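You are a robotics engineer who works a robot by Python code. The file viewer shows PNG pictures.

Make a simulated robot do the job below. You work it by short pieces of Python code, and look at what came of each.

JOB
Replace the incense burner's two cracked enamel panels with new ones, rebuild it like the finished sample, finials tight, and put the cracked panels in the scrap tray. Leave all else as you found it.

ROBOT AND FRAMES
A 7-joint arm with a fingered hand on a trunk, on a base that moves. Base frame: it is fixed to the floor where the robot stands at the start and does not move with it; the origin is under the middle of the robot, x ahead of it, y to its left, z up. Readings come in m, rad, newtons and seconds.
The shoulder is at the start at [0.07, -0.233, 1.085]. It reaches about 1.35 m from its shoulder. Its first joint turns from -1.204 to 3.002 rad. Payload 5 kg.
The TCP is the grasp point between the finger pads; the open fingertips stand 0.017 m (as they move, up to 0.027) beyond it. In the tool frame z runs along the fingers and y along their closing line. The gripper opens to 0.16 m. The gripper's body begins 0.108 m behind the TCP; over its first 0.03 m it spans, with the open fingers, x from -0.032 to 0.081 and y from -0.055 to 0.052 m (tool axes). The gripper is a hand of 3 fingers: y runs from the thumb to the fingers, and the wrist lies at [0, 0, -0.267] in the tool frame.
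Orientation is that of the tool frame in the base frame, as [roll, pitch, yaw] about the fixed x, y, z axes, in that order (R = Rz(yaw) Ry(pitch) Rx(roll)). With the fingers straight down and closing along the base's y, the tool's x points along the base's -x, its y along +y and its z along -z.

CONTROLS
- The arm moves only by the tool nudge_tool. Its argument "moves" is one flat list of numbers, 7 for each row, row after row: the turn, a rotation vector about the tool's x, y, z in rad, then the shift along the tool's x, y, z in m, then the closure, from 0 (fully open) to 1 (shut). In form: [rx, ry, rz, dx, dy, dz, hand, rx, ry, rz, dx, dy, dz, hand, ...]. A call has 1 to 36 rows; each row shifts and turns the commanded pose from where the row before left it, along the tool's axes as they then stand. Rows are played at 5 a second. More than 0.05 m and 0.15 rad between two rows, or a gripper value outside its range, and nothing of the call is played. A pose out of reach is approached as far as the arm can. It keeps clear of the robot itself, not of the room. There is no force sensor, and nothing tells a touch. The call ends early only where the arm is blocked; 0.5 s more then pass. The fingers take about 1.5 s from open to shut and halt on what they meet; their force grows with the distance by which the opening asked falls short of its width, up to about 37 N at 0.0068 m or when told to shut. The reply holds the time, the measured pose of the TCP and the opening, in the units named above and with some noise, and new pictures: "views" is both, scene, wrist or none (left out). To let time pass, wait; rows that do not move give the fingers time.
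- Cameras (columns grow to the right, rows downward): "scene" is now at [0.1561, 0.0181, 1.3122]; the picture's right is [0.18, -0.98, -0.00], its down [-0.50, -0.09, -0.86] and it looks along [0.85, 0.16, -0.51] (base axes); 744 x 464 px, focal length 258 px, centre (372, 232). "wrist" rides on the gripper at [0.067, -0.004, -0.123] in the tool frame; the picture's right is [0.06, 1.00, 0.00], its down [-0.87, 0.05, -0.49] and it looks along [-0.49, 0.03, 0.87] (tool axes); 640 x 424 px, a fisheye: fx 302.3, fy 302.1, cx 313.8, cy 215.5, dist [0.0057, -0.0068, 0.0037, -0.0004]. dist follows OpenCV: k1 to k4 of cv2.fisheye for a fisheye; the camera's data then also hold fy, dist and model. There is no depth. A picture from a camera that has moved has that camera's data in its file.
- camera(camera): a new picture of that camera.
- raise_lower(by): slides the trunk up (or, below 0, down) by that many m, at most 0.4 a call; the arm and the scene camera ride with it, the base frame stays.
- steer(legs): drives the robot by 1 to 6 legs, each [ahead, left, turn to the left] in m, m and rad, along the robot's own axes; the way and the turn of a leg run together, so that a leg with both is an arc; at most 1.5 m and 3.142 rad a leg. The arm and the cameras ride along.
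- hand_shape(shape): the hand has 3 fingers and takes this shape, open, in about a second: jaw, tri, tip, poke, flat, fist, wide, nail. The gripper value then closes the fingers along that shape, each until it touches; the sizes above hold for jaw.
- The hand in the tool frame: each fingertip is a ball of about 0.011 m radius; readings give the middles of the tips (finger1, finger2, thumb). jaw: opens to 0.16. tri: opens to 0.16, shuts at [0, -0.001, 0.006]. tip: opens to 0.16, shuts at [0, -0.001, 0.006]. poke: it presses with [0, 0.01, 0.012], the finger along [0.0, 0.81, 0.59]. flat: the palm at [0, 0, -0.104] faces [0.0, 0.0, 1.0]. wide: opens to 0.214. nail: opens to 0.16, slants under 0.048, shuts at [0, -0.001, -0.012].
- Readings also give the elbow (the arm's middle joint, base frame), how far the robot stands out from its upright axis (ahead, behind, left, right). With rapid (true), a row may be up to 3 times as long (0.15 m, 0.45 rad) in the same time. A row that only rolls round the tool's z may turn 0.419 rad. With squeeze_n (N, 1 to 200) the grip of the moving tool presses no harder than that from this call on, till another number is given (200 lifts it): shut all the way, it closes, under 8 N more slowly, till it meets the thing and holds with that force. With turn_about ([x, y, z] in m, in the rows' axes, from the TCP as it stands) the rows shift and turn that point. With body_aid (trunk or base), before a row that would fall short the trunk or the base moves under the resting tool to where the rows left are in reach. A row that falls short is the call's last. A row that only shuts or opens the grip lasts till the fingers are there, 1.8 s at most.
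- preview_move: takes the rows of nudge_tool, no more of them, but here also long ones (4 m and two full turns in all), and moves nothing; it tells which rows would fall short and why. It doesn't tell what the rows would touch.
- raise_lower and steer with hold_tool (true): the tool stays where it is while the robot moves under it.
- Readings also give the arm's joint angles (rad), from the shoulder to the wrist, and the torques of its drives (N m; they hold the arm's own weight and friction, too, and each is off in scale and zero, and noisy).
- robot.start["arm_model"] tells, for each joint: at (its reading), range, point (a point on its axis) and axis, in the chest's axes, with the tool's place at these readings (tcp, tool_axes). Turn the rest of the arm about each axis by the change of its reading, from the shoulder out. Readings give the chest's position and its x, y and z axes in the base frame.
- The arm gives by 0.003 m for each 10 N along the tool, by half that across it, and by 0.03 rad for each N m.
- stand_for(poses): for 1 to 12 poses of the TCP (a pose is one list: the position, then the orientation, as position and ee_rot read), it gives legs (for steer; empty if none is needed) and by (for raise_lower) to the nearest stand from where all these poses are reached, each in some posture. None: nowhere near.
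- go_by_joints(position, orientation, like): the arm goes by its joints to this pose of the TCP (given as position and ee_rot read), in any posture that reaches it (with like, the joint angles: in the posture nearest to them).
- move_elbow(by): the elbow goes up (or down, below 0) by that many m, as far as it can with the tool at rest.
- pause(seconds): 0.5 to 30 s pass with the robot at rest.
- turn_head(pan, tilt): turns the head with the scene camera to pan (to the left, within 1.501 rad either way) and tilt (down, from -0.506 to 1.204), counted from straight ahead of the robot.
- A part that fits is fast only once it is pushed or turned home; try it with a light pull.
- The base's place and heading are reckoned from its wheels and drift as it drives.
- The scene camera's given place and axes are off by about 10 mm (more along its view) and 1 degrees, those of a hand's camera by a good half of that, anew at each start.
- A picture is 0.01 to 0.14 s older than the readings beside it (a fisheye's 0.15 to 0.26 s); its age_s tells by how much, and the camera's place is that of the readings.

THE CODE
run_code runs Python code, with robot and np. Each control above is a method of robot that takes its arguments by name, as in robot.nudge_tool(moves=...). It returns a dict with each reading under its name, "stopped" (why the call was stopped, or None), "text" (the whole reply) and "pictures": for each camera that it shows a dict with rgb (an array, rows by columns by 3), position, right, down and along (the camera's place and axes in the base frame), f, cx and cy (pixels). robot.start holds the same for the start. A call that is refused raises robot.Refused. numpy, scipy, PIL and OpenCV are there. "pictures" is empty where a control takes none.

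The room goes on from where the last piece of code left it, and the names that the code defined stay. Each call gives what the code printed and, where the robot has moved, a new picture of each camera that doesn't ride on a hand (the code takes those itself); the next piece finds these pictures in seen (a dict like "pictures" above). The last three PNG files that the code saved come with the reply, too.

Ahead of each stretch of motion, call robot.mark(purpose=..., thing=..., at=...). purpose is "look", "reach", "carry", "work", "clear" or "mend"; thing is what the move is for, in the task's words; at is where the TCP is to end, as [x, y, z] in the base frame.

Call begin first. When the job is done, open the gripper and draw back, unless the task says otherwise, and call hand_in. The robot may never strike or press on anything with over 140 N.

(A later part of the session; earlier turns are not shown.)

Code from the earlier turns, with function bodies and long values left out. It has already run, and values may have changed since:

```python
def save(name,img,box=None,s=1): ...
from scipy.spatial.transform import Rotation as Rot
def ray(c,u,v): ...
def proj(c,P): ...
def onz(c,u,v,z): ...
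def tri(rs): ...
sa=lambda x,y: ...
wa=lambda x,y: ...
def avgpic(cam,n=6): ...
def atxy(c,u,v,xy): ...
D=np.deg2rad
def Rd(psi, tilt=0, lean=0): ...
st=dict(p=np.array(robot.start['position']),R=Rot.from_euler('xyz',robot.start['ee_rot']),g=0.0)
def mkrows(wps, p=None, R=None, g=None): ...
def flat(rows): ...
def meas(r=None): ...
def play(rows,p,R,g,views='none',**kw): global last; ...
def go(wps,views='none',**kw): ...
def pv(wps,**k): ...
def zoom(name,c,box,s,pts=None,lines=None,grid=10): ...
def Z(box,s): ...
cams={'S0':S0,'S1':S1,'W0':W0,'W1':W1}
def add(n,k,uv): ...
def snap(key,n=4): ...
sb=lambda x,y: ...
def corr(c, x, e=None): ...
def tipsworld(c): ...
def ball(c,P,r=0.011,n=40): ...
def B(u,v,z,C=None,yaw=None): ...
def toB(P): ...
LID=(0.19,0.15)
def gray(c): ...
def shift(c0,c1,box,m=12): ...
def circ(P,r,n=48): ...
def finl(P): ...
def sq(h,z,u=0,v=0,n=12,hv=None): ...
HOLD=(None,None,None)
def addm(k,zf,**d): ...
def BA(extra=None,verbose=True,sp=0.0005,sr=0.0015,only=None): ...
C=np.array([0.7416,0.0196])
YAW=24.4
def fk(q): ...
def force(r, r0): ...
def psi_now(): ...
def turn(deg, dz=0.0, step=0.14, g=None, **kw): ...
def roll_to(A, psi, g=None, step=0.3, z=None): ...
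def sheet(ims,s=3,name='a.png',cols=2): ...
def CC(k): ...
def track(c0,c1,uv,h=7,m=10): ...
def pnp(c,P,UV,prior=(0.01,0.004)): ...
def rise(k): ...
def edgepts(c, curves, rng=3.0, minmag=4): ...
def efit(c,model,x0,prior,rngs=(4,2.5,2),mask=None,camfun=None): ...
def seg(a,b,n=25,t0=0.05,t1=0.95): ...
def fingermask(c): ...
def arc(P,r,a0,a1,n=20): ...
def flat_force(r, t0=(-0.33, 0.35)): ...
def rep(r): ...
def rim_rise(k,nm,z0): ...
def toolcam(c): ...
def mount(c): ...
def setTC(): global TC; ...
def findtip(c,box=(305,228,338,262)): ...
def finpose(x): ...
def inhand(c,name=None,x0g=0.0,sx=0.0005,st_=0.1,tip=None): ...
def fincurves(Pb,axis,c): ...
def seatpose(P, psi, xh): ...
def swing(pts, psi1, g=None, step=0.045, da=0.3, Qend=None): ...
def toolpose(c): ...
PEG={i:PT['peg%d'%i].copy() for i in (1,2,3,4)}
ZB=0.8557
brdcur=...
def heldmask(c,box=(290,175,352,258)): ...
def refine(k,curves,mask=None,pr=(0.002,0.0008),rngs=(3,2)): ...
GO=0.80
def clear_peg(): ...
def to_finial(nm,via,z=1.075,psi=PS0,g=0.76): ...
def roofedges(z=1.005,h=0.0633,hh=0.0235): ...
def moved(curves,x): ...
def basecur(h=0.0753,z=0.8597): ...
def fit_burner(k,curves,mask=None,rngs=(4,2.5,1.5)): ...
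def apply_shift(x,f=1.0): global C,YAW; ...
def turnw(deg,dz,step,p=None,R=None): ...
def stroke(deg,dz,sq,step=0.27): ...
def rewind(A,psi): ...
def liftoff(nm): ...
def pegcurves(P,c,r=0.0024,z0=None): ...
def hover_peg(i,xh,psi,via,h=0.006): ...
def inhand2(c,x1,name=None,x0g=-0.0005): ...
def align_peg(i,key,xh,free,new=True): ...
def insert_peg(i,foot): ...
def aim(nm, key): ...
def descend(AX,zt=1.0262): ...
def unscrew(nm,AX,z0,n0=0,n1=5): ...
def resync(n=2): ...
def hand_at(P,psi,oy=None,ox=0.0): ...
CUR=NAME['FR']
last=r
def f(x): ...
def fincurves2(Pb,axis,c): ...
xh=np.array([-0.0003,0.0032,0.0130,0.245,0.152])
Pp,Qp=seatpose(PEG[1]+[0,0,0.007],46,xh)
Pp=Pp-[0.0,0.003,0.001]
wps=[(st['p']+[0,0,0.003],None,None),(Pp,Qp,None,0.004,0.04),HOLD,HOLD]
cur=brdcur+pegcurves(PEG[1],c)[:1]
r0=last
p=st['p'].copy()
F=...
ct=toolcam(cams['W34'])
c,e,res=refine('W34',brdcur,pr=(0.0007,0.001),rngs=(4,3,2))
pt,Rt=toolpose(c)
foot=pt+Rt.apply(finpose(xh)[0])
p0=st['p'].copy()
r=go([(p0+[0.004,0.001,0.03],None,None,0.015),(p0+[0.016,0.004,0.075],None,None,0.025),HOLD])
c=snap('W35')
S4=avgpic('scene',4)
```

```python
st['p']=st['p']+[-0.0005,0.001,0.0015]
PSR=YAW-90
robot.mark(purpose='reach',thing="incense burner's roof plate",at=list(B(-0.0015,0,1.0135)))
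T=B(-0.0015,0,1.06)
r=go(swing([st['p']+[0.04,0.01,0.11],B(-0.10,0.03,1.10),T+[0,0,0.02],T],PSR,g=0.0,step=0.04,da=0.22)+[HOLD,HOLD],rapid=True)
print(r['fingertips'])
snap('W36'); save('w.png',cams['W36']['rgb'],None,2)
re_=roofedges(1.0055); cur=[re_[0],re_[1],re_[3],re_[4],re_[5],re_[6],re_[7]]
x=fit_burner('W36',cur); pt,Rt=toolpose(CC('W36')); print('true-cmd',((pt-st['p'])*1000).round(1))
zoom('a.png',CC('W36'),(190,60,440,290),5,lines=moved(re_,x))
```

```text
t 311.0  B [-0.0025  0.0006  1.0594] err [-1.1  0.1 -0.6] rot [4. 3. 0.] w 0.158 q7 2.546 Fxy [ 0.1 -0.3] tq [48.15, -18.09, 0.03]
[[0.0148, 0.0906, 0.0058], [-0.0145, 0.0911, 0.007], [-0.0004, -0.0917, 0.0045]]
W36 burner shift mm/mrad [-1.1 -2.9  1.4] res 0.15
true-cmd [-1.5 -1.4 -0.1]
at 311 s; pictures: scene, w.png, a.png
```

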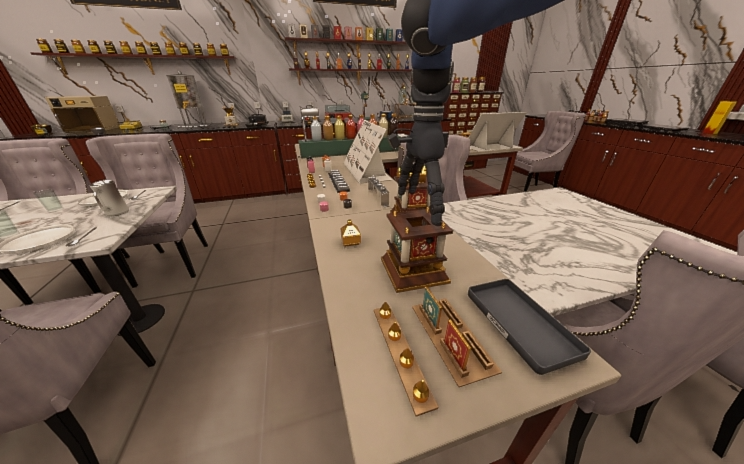

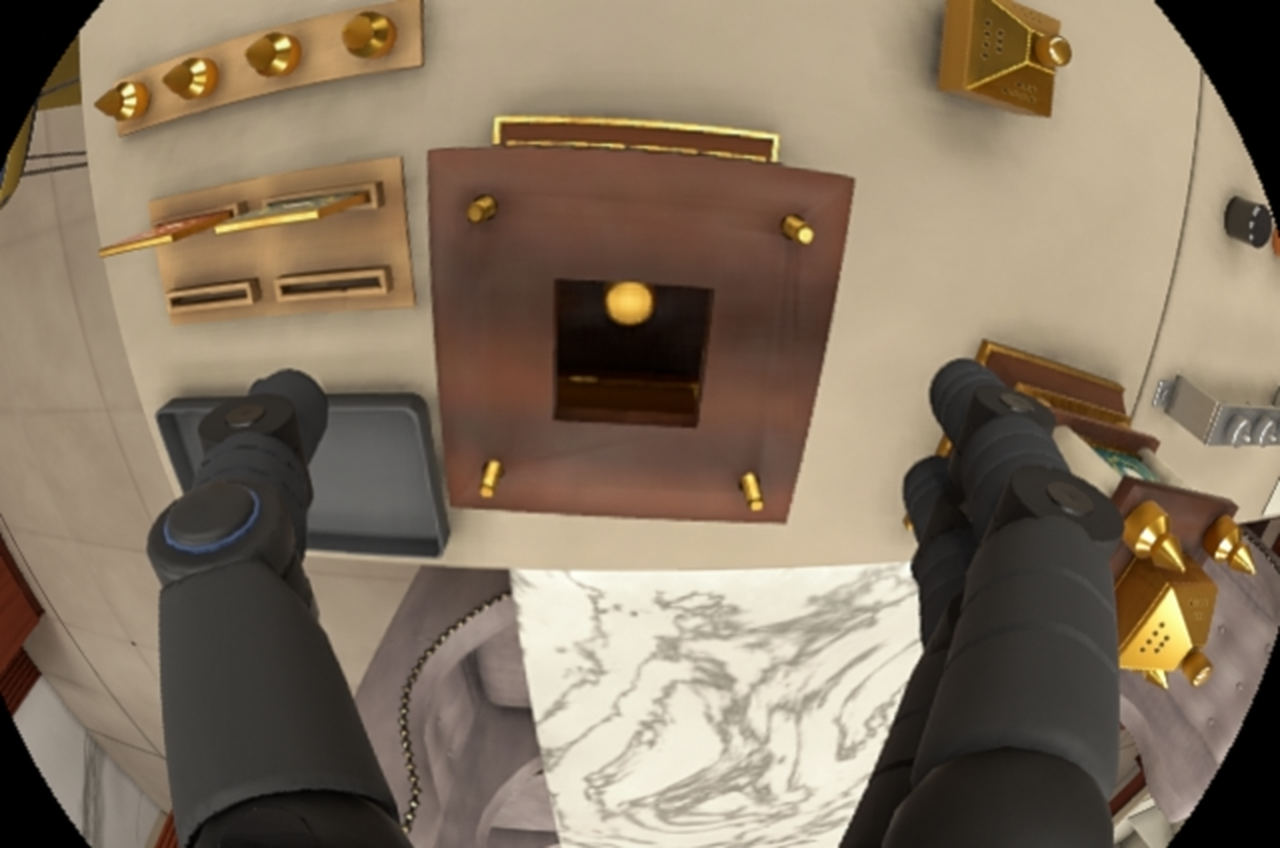

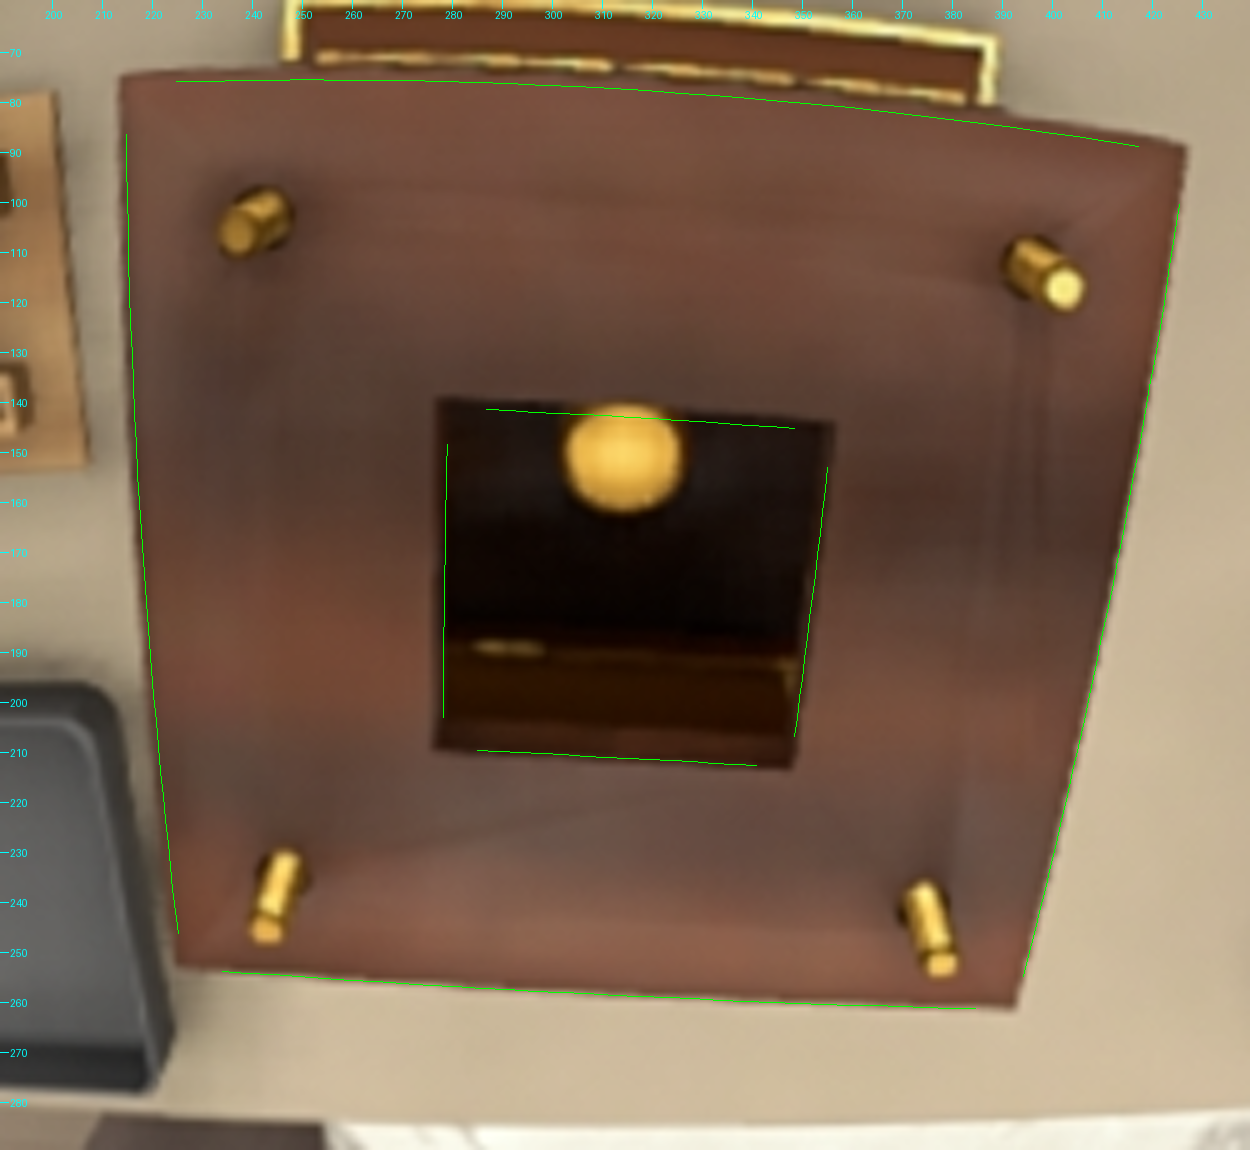

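```python
c=CC('W36'); m=fingermask(c)
x,sd,res=efit(c,lambda x:moved(roofedges(1.0055,x[3],x[4]),x),[-0.001,-0.002,0,0.064,0.024],[0.003,0.003,0.02,0.002,0.002],mask=m); print(x,res)
z36=Z((190,60),5)
for a in [(236,237),(1065,288),(267,931),(941,965)]:
    print([toB(onz(c,*z36(*a),z))[:2] for z in (1.018,1.020)])
pt,Rt=toolpose(c); off=pt-st['p']
T=np.array([*(C+x[:2]-off[:2]),1.0135]); PSR=YAW+np.degrees(x[2])-90; st['psi']=PSR
r=go([(T+[0,0,0.012],Rd(PSR),0.06,0.018),(T,None,0.08,0.006)])
r0=r
r=go([(None,None,0.35)],squeeze_n=22); print(r['fingertips'],force(r,r0).round(1))
snap('W37'); save('w.png',cams['W37']['rgb'],None,2)
S4=avgpic('scene',4); zoom('b.png',S4,(375,175,465,290),8)
```

```text
[-0.0017 -0.0026  0.0016  0.0638  0.0244] 0.14713920397989338
[array([-0.0488,  0.044 ]), array([-0.0483,  0.0443])]
[array([0.0441, 0.0444]), array([0.0434, 0.0447])]
[array([-0.0485, -0.0487]), array([-0.048 , -0.0472])]
[array([ 0.044 , -0.0485]), array([ 0.0434, -0.0471])]
t 312.3  B [-0.0011 -0.      1.0131] err [-0.8  0.7 -0.4] rot [ 4.  3. -1.] w 0.1486 q7 2.587 Fxy [-0.1 -0.2] tq [50.4, -16.72, 0.0]
t 313.6  B [-0.0025 -0.0011  1.0143] err [-1.6 -0.8  0.8] rot [ 3.  4. -1.] w 0.1229 q7 2.585 Fxy [1.9 1.3] tq [47.6, -14.23, 0.05]
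[[0.0151, 0.0698, 0.0068], [-0.0155, 0.0713, 0.0073], [0.0001, -0.0735, 0.0055]] [1.6 2.  5. ]
at 314 s; pictures: scene, w.png, b.png
```

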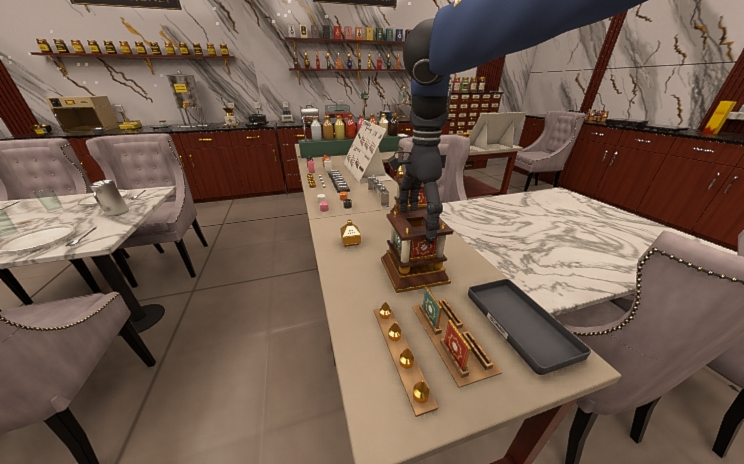

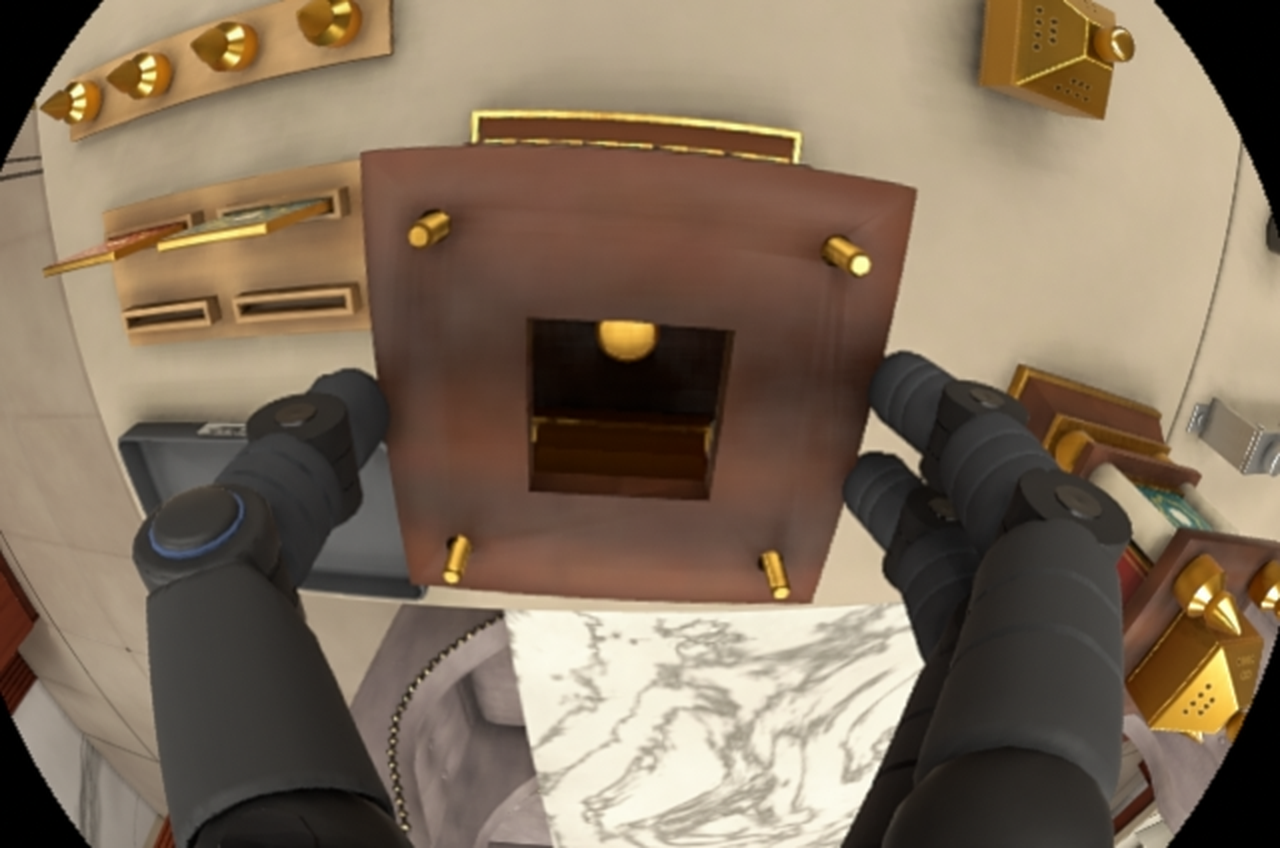

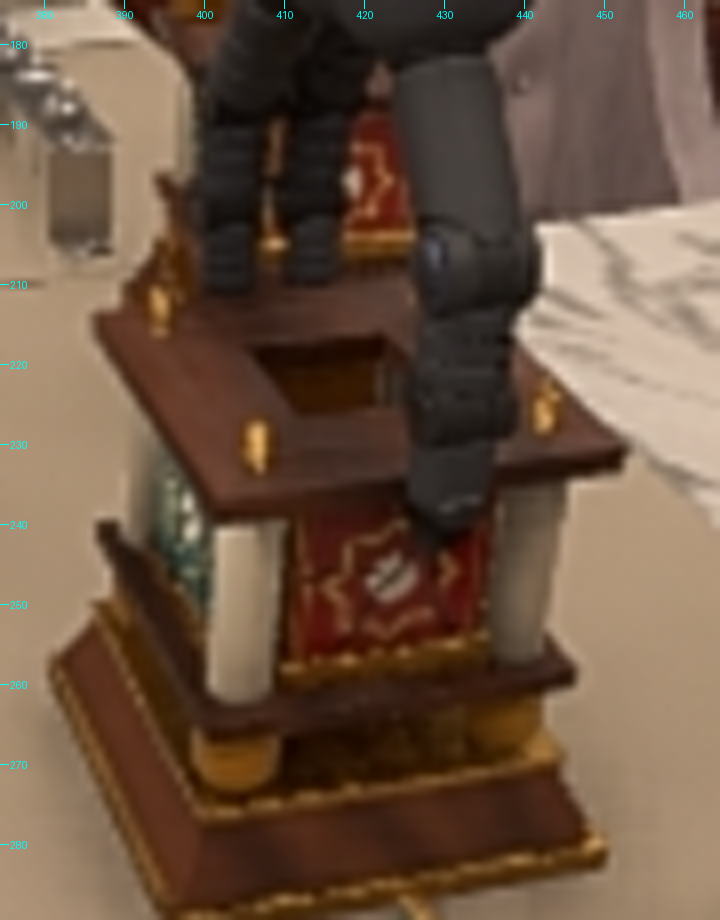

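```python
robot.mark(purpose='carry',thing="incense burner's roof plate",at=list(B(0.02,0.165,0.868)))
r1=last
r=go([(st['p']+[0,0,0.008],None,None,0.003),HOLD]); print(r['fingertips'],force(r,r0).round(1))
snap('W38')
for b in [(255,150,280,175),(345,235,370,260),(395,285,415,305),(440,85,465,110),(172,68,198,92)]: print(shift(cams['W37'],cams['W38'],b,8))
save('w.png',cams['W38']['rgb'],(140,40,500,320),3.5)
S4=avgpic('scene',4); zoom('b.png',S4,(375,175,465,290),8)
```

```text
t 314.6  B [ 0.0008 -0.0006  1.0226] err [1.2 1.  1.1] rot [ 3.  4. -1.] w 0.1113 q7 2.581 Fxy [9.8 7.6] tq [49.4, -10.06, -0.1]
[[0.0147, 0.0669, 0.0061], [-0.0149, 0.0671, 0.0069], [-0.0009, -0.0619, 0.0061]] [10.5  7.6  1.9]
[-6.1525 -3.8754  0.9874]
[-8.     -2.8978  0.9838]
[-5.5633 -0.0144  0.974 ]
[-7.2048 -1.4694  0.9868]
[ 0.1806 -0.4128  0.9842]
at 315 s; pictures: scene, w.png, b.png
```

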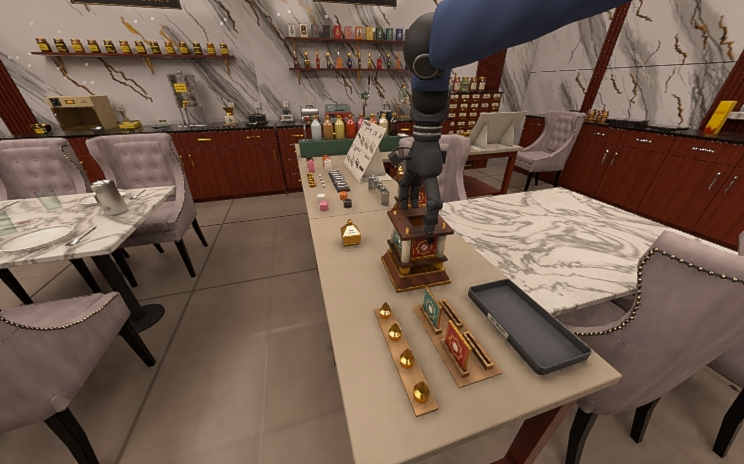

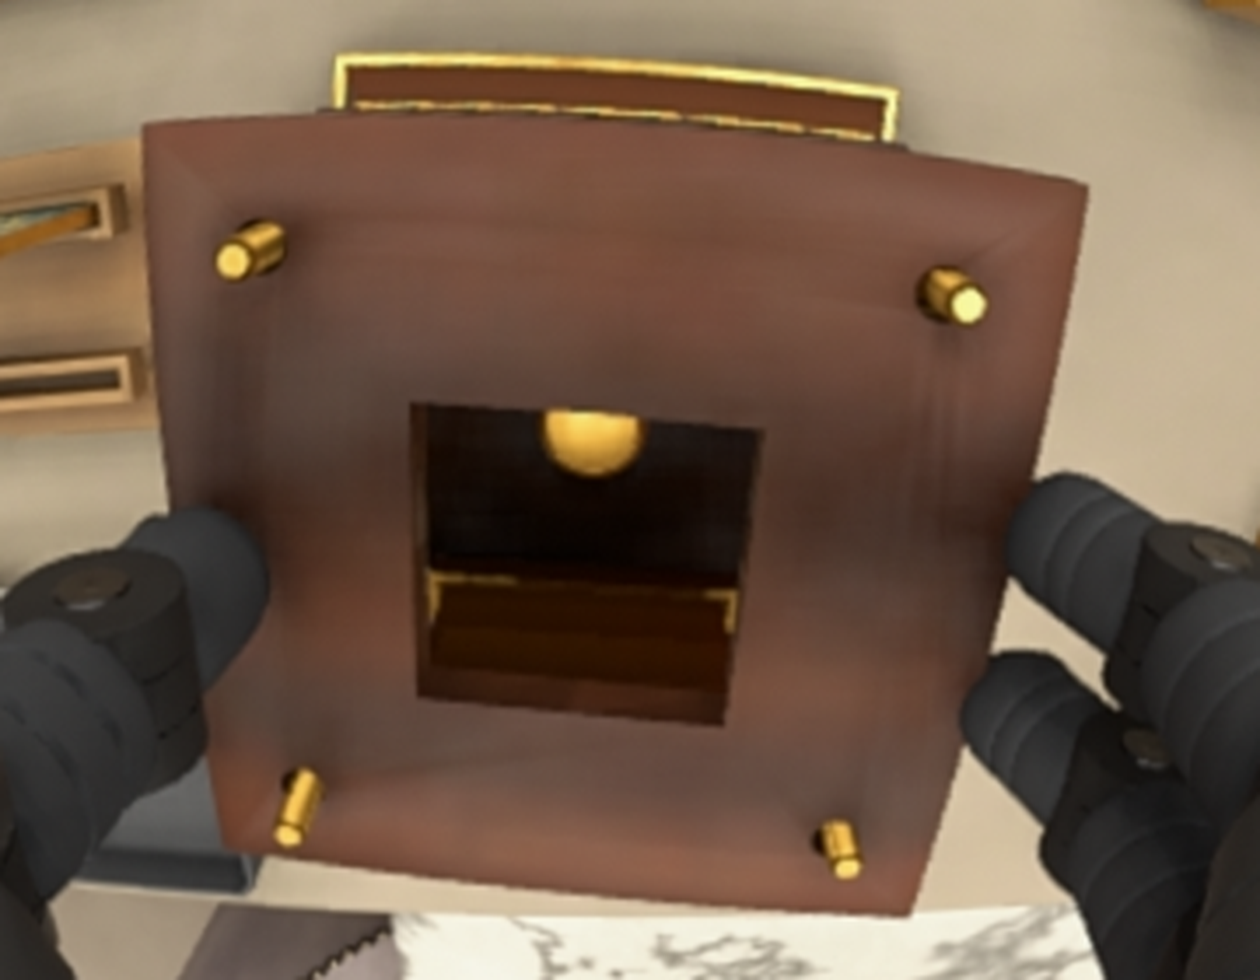

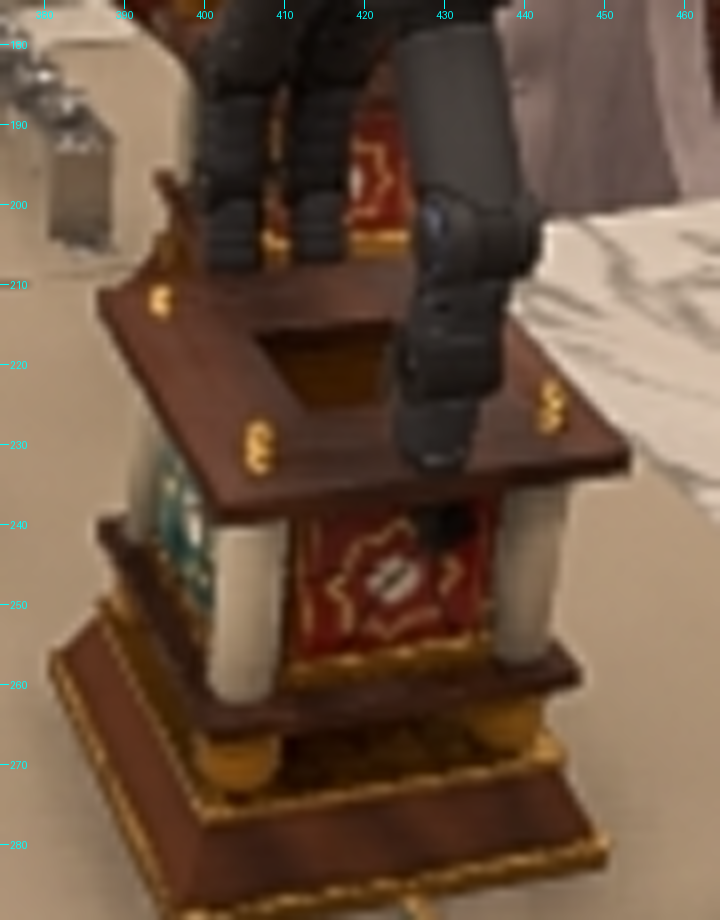

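```python
robot.mark(purpose='mend',thing="incense burner's roof plate (grip lower)",at=list(T-[0,0,0.009]))
r=go([(None,None,0.06)])
r0=go([(T-[0,0,0.009],None,None,0.006),HOLD])
snap('W39'); c=CC('W39'); m=fingermask(c)
def roofm(x): return moved(roofedges(1.0055+x[3],0.0639,0.0243),x)
x,sd,res=efit(c,roofm,[-0.001,-0.002,0,0],[0.003,0.003,0.02,0.003],mask=m); print(x,res)
pt,Rt=toolpose(c); print('roof centre in tool',Rt.inv().apply(np.array([*(C+x[:2]),1.0055+x[3]])-pt))
zoom('a.png',c,(160,50,480,330),4,lines=roofm(x))
```

```text
t 316.1  B [-0.002  -0.0022  1.0223] err [-0.7 -1.6  0.8] rot [ 4.  3. -1.] w 0.1506 q7 2.583 Fxy [-0.1  0.2] tq [49.39, -16.79, -0.02]
t 317.1  B [-0.0011 -0.0009  1.0045] err [-0.4 -0.1 -0. ] rot [ 4.  3. -1.] w 0.1501 q7 2.597 Fxy [-0.3 -0.7] tq [50.29, -16.56, 0.02]
[-0.0022 -0.0003  0.0002 -0.0008] 0.2380978633680415
roof centre in tool [ 0.0015 -0.0002  0.    ]
at 317 s; pictures: scene, a.png
```

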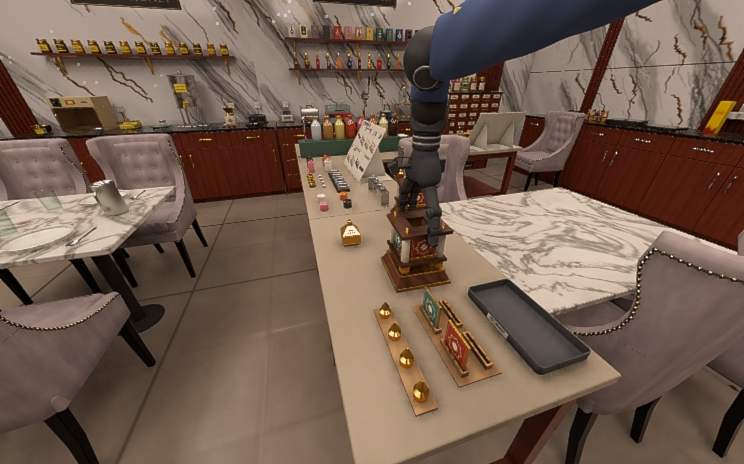

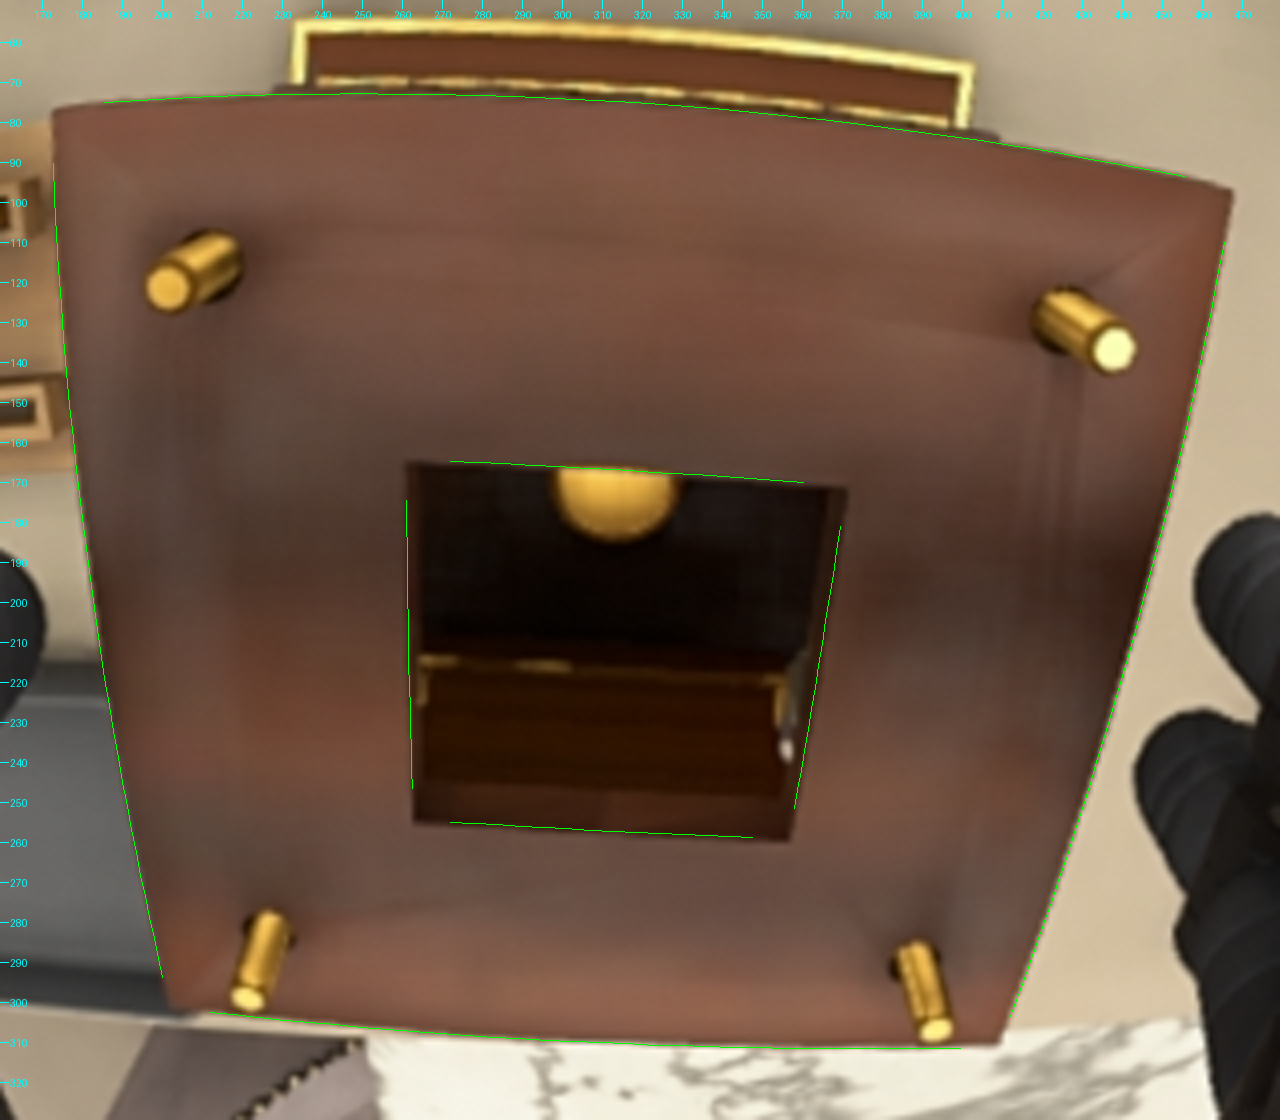

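```python
r=go([(None,None,0.35)],squeeze_n=16); print(r['fingertips'],force(r,r0).round(1))
snap('W40')
robot.mark(purpose='carry',thing="incense burner's roof plate",at=list(B(*LID,0.905)))
r=go([(st['p']+[0,0,0.008],None,None,0.003),HOLD]); print(r['fingertips'],force(r,r0).round(1))
snap('W41')
for b in [(250,152,275,177),(345,245,370,270),(398,298,420,320),(455,85,480,110),(163,66,188,90)]: print(shift(cams['W40'],cams['W41'],b,8))
save('w.png',cams['W41']['rgb'],(140,40,500,330),3.5)
```

```text
t 318.4  B [-0.001  -0.0007  1.0033] err [-0.4  0.2 -1.2] rot [ 4.  3. -1.] w 0.1231 q7 2.597 Fxy [3.4 1.5] tq [49.19, -14.6, 0.03]
[[0.0151, 0.0709, 0.0069], [-0.0148, 0.0706, 0.0071], [-0.0005, -0.075, 0.0054]] [ 3.9  2.2 -0.9]
t 319.4  B [-0.0006 -0.002   1.0115] err [ 0.5 -0.9 -1. ] rot [ 5.  2. -1.] w 0.1222 q7 2.59 Fxy [3.7 2.7] tq [51.08, -14.64, 0.04]
[[0.0151, 0.0701, 0.0062], [-0.0148, 0.0706, 0.0071], [-0.0005, -0.075, 0.0054]] [ 4.2  3.2 -1.1]
[-1.2786 -0.0068  0.9963]
[-1.6416  0.1445  0.9928]
[-1.1107 -0.0126  0.9583]
[-1.1696 -0.4978  0.99  ]
[-2.0148 -0.1385  0.9926]
at 319 s; pictures: scene, w.png
```

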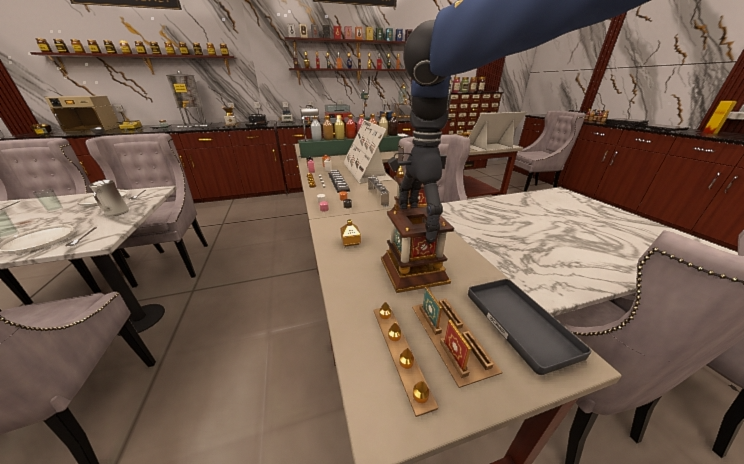

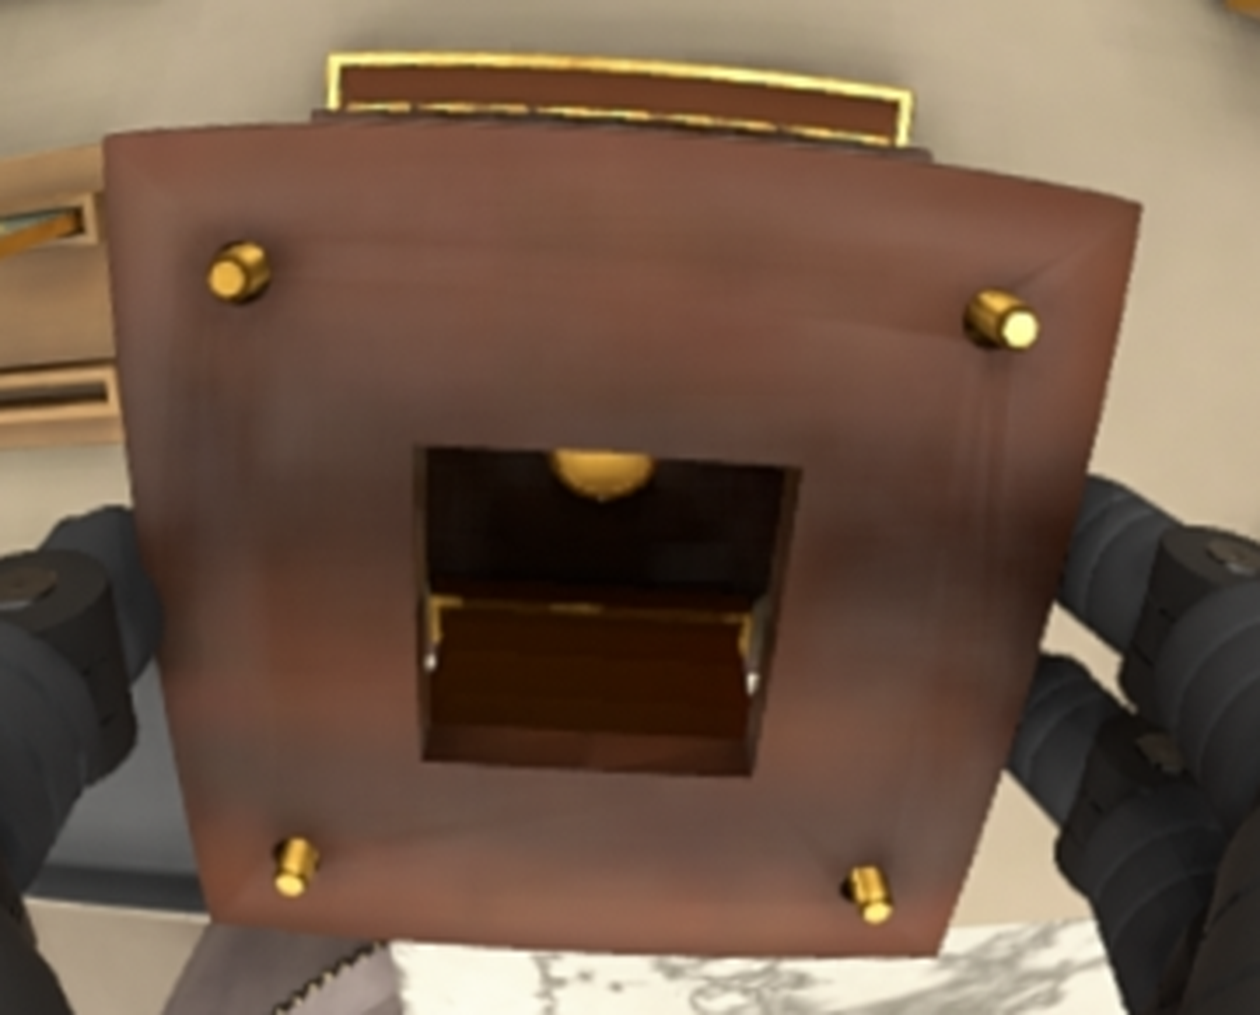

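```python
r=go([(st['p']+[0.001,0.0005,0.008],None,None,0.004),(st['p']+[0.001,0.0005,0.02],None,None,0.006),(st['p']+[0.001,0.0005,0.045],None,None,0.013),HOLD]); print(force(r,r0).round(1))
snap('W42')
S4=avgpic('scene',4); zoom('b.png',S4,(375,165,465,290),7)
def sqr(h,z=0,n=25,t=(0.05,0.95)):
    cs=[(-1,-1),(1,-1),(1,1),(-1,1),(-1,-1)]
    return [seg([a[0]*h,a[1]*h,z],[b[0]*h,b[1]*h,z],n,*t) for a,b in zip(cs,cs[1:])]
def place(curves,x): R_=Rot.from_rotvec(x[3:6]); return [R_.apply(L)+x[:3] for L in curves]
roofL=sqr(0.0639,0,30)+sqr(0.0243,0,14,(0.1,0.9))
def roof_inhand(key,x0=np.zeros(6),name=None):
    ct=toolcam(cams[key]); x,sd,res=efit(ct,lambda x:place(roofL,x),x0,[0.003]*3+[0.03]*3,mask=fingermask(ct),rngs=(4,2.5,1.5))
    print('roof in hand',(x*1000).round(1),round(res,2))
    if name: zoom(name,ct,(160,50,480,330),4,lines=place(roofL,x))
    return x
for k in ['W39','W40','W41']: roof_inhand(k)
xr=roof_inhand('W42',name='a.png')
# the lid's place from earlier pictures
def lidcur(x): return place(sqr(0.029,0,12,(0.1,0.9)),np.array([x[0],x[1],x[2],0,0,x[3]]))
for k in ['W20','W36','W37']:
    c=CC(k); x,sd,res=efit(c,lidcur,[0.854,0.2305,0.8935,D(24)],[0.003,0.003,0.0003,0.05]); print(k,x,res)
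zoom('c.png',CC('W20'),(470,30,570,120),7,lines=lidcur([0.854,0.2305,0.8935,D(24)]))
```

```text
t 321.2  B [-0.0004 -0.0028  1.0587] err [-0.  -2.   1.2] rot [5. 2. 1.] w 0.1209 q7 2.543 Fxy [0.5 0.4] tq [47.78, -18.62, -0.09]
[-1.   1.2  0.8]
roof in hand [ 1.5 -0.1 -0.1  3.5 -3.5  1.8] 0.2
roof in hand [ 0.9 -0.8 -0.8  0.5 -4.1  1.6] 0.23
roof in hand [ 1.1 -1.6 -1.1  2.1 -5.2  1.7] 0.26
roof in hand [ 1.  -2.4 -2.   3.9  5.7  0.9] 0.24
W20 [0.854  0.2325 0.8921 0.4162] 0.1520177477242037
W36 [0.8553 0.2313 0.8889 0.4274] 0.12841548686343343
W37 [0.8533 0.2318 0.8935 0.4224] 0.16678949940710544
at 321 s; pictures: scene, b.png, a.png, c.png
```

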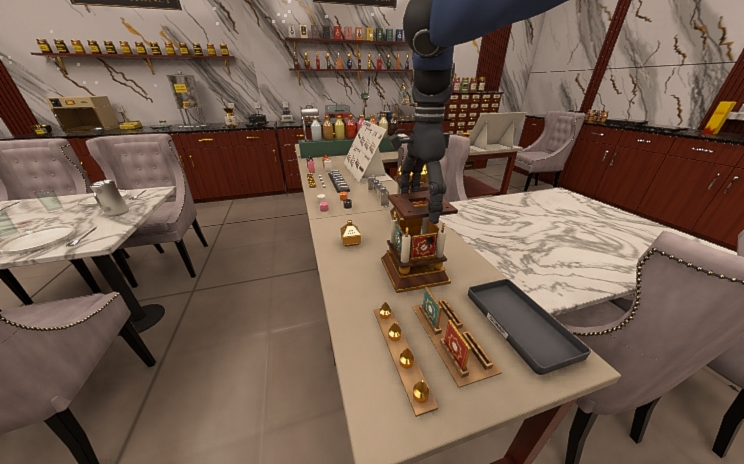

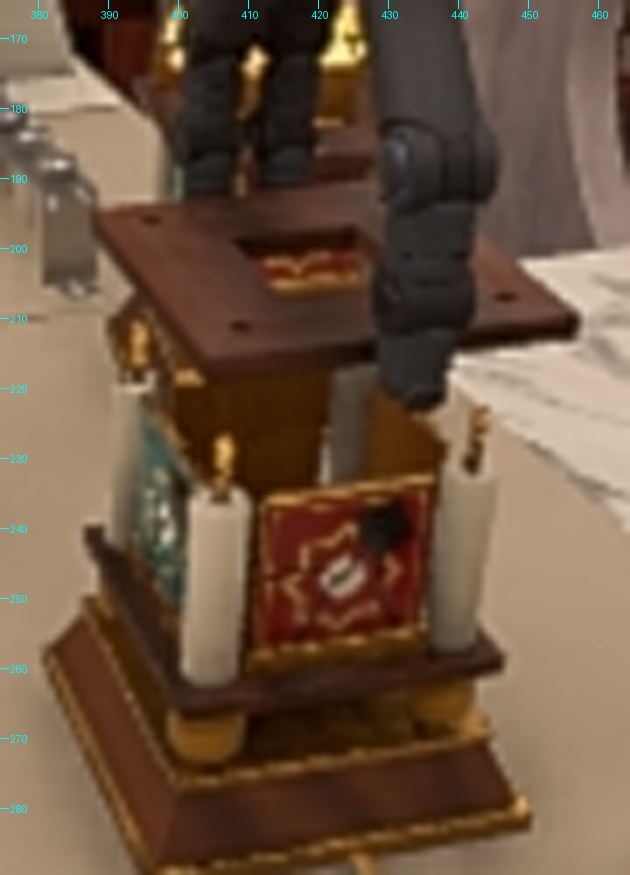

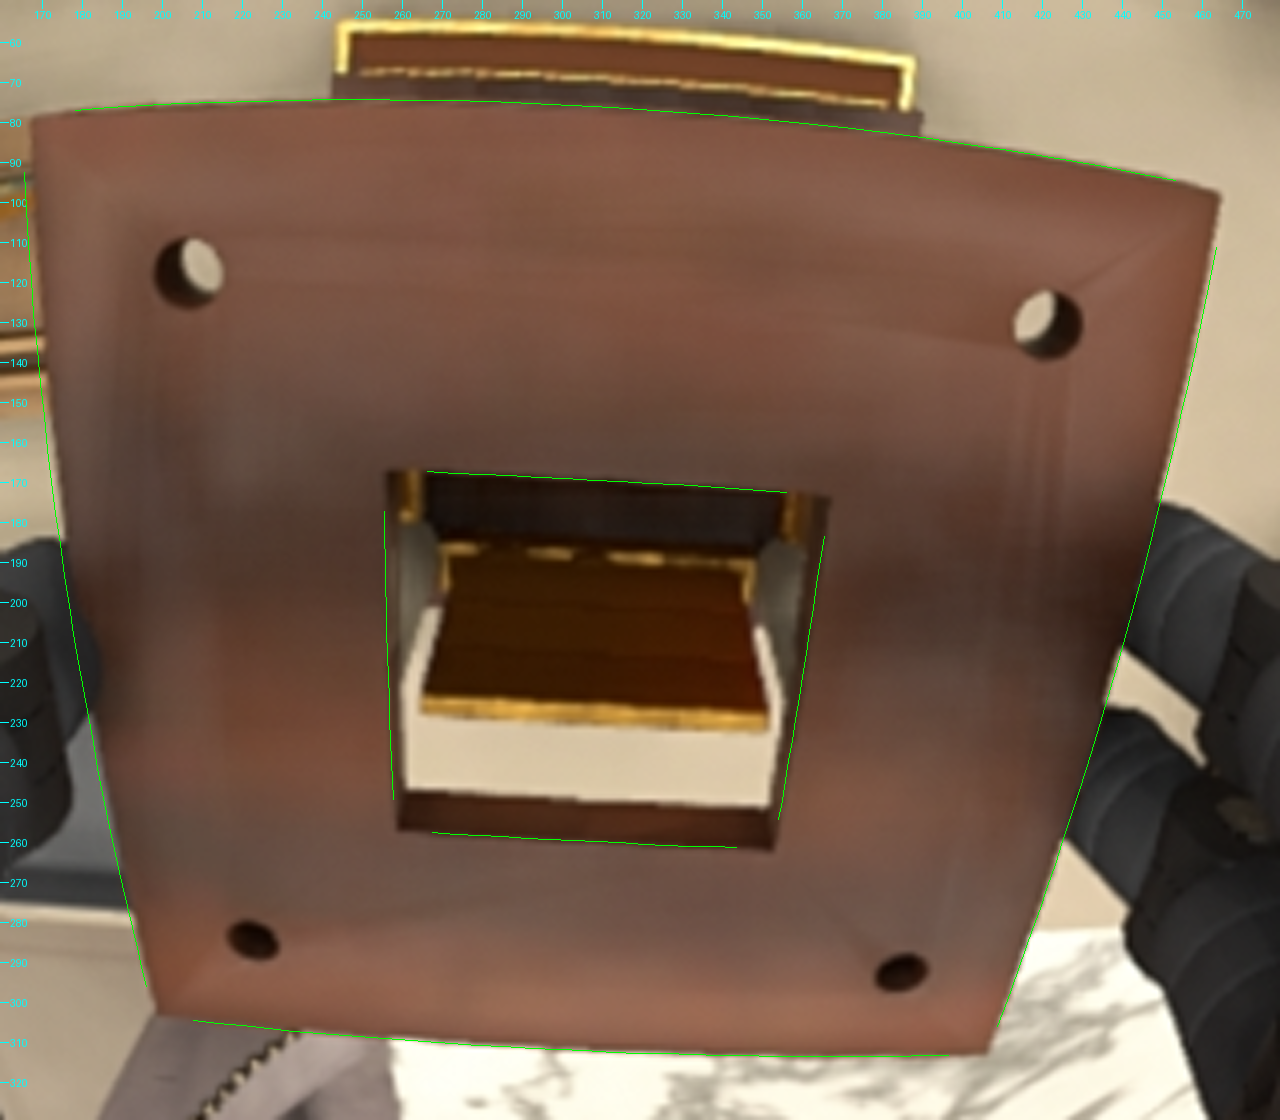

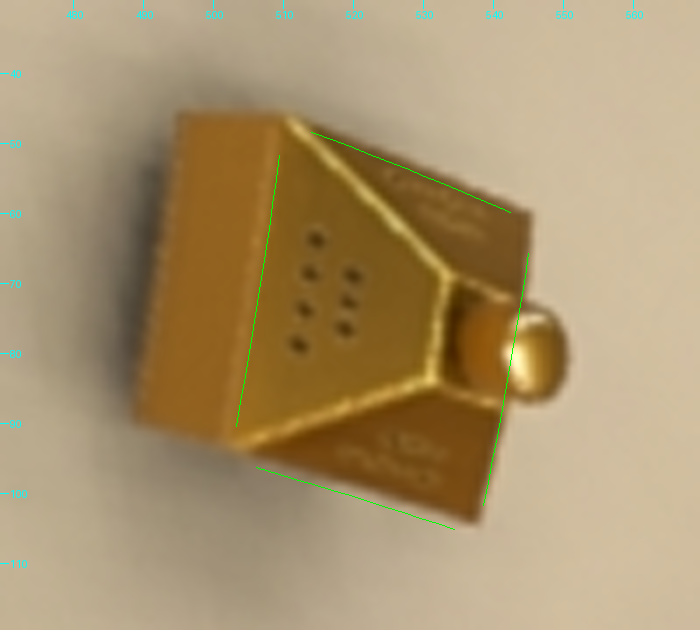

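```python
LIDC=np.array([0.854,0.232]); LIDYAW=24.1
def over(Pc,yaw,x,psi_off=-90):
    # tool pose that puts the held plate's top centre at Pc, level, with its edges at this yaw
    Q=Rd(yaw+psi_off)*Rot.from_rotvec(x[3:6]).inv(); return np.array(Pc)-Q.apply(x[:3]),Q
Pp,Qp=over([*LIDC,0.928],LIDYAW,xr)
r=go(swing([B(0.09,0.09,1.065),Pp+[0,0,0.09],Pp+[0,0,0.025]],LIDYAW-90,Qend=Qp,step=0.03)+[(Pp,Qp,None,0.009),HOLD,HOLD],rapid=True)
snap('W43'); xr2=roof_inhand('W43',xr)
c=CC('W43'); zoom('a.png',c,(240,150,400,290),7,lines=place(sqr(0.029)+sqr(0.009,0.025),np.array([*LIDC,0.8925,0,0,D(LIDYAW)]))+[circ([*LIDC,0.9305],0.007)])
pt,Rt=toolpose(c); print('plate centre - lid',((pt+Rt.apply(xr2[:3]))-[*LIDC,0.907])*1000)
```

```text
t 326.1  B [0.1932 0.1459 0.9285] err [0.7 0.3 2.5] rot [-0.  0. -5.] w 0.1208 q7 2.461 Fxy [ 0.2 -0.2] tq [58.83, -17.6, -0.01]
roof in hand [ 0.9 -2.2 -1.1  0.6 -7.2  0.4] 0.19
plate centre - lid [ 1.8892 -0.3659 23.2106]
at 326 s; pictures: scene, a.png
```

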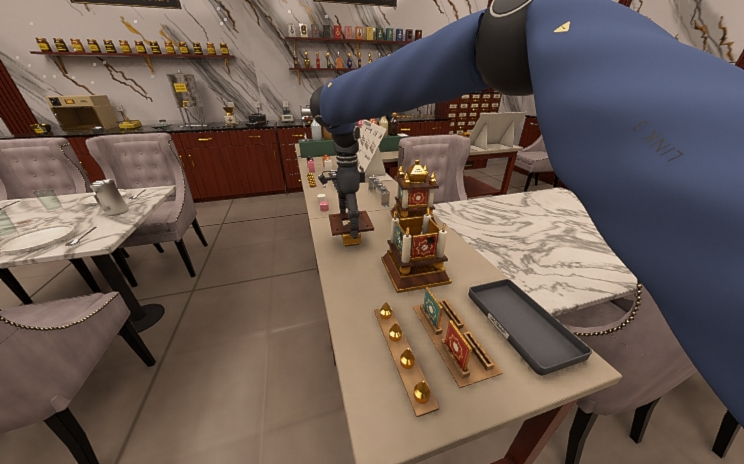

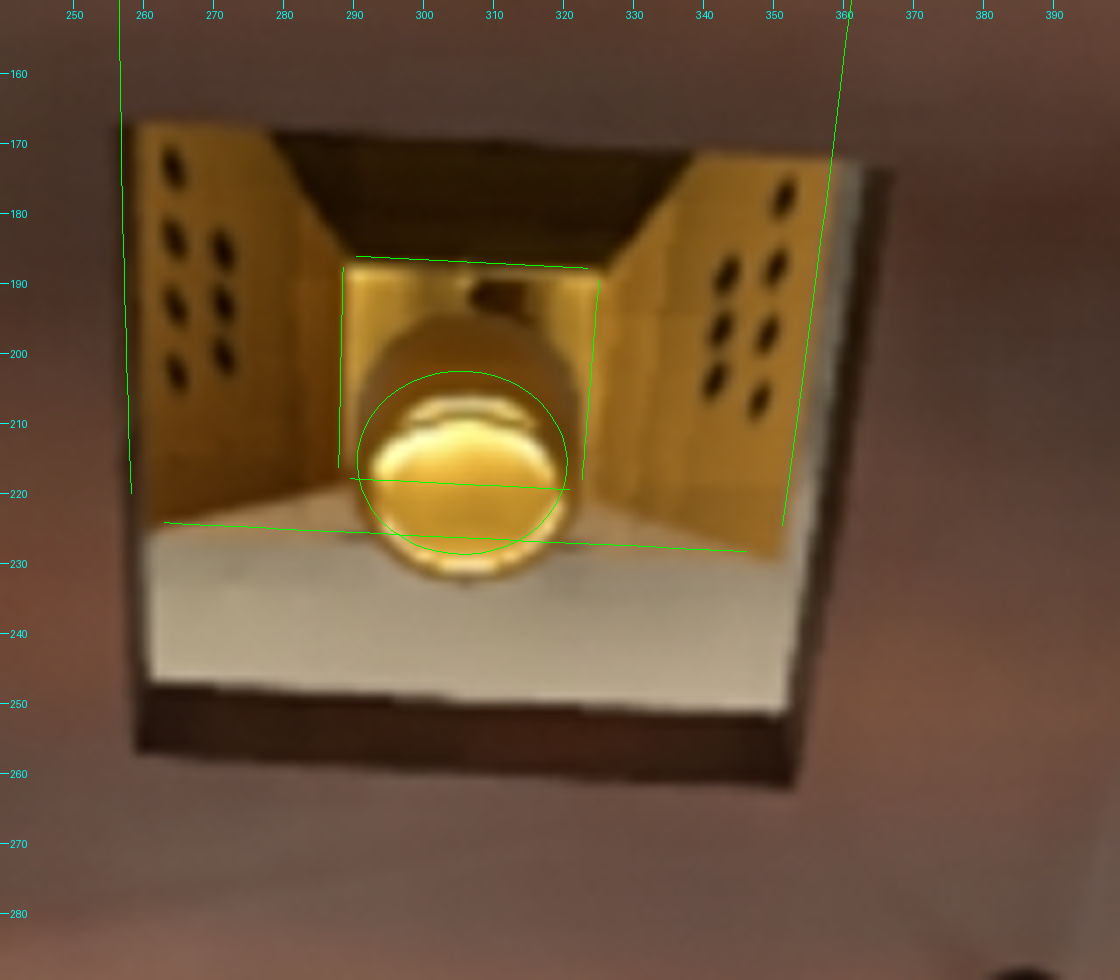

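```python
r0=go([(st['p']+[-0.0015,0,-0.017],None,None,0.006)])
for i in range(5):
    r=go([(st['p']+[0,0,-0.0025],None,None)]); F=force(r,r0); print(F.round(1))
    if F[2]>2.5: break
snap('W44'); xr2=roof_inhand('W44',xr,name='a.png')
```

```text
t 327.1  B [0.1922 0.1451 0.9107] err [ 1.6 -0.9  1.7] rot [-0.  0. -5.] w 0.1208 q7 2.475 Fxy [ 0.  -0.1] tq [60.27, -17.98, -0.03]
t 327.6  B [0.1904 0.1443 0.9079] err [ 0.3 -2.3  1.4] rot [-0.  0. -5.] w 0.1208 q7 2.478 Fxy [0.1 0.1] tq [61.03, -17.31, 0.05]
[ 0.7  0.2 -1.6]
t 328.0  B [0.1904 0.1445 0.908 ] err [ 0.2 -2.1  4. ] rot [-0.  0. -5.] w 0.1211 q7 2.478 Fxy [0.2 1.1] tq [56.7, -16.08, -0.01]
[0.4 1.3 3.7]
roof in hand [ 0.9 -2.2 -1.1 -0.1 -6.   0.3] 0.18
at 328 s; pictures: scene, a.png
```

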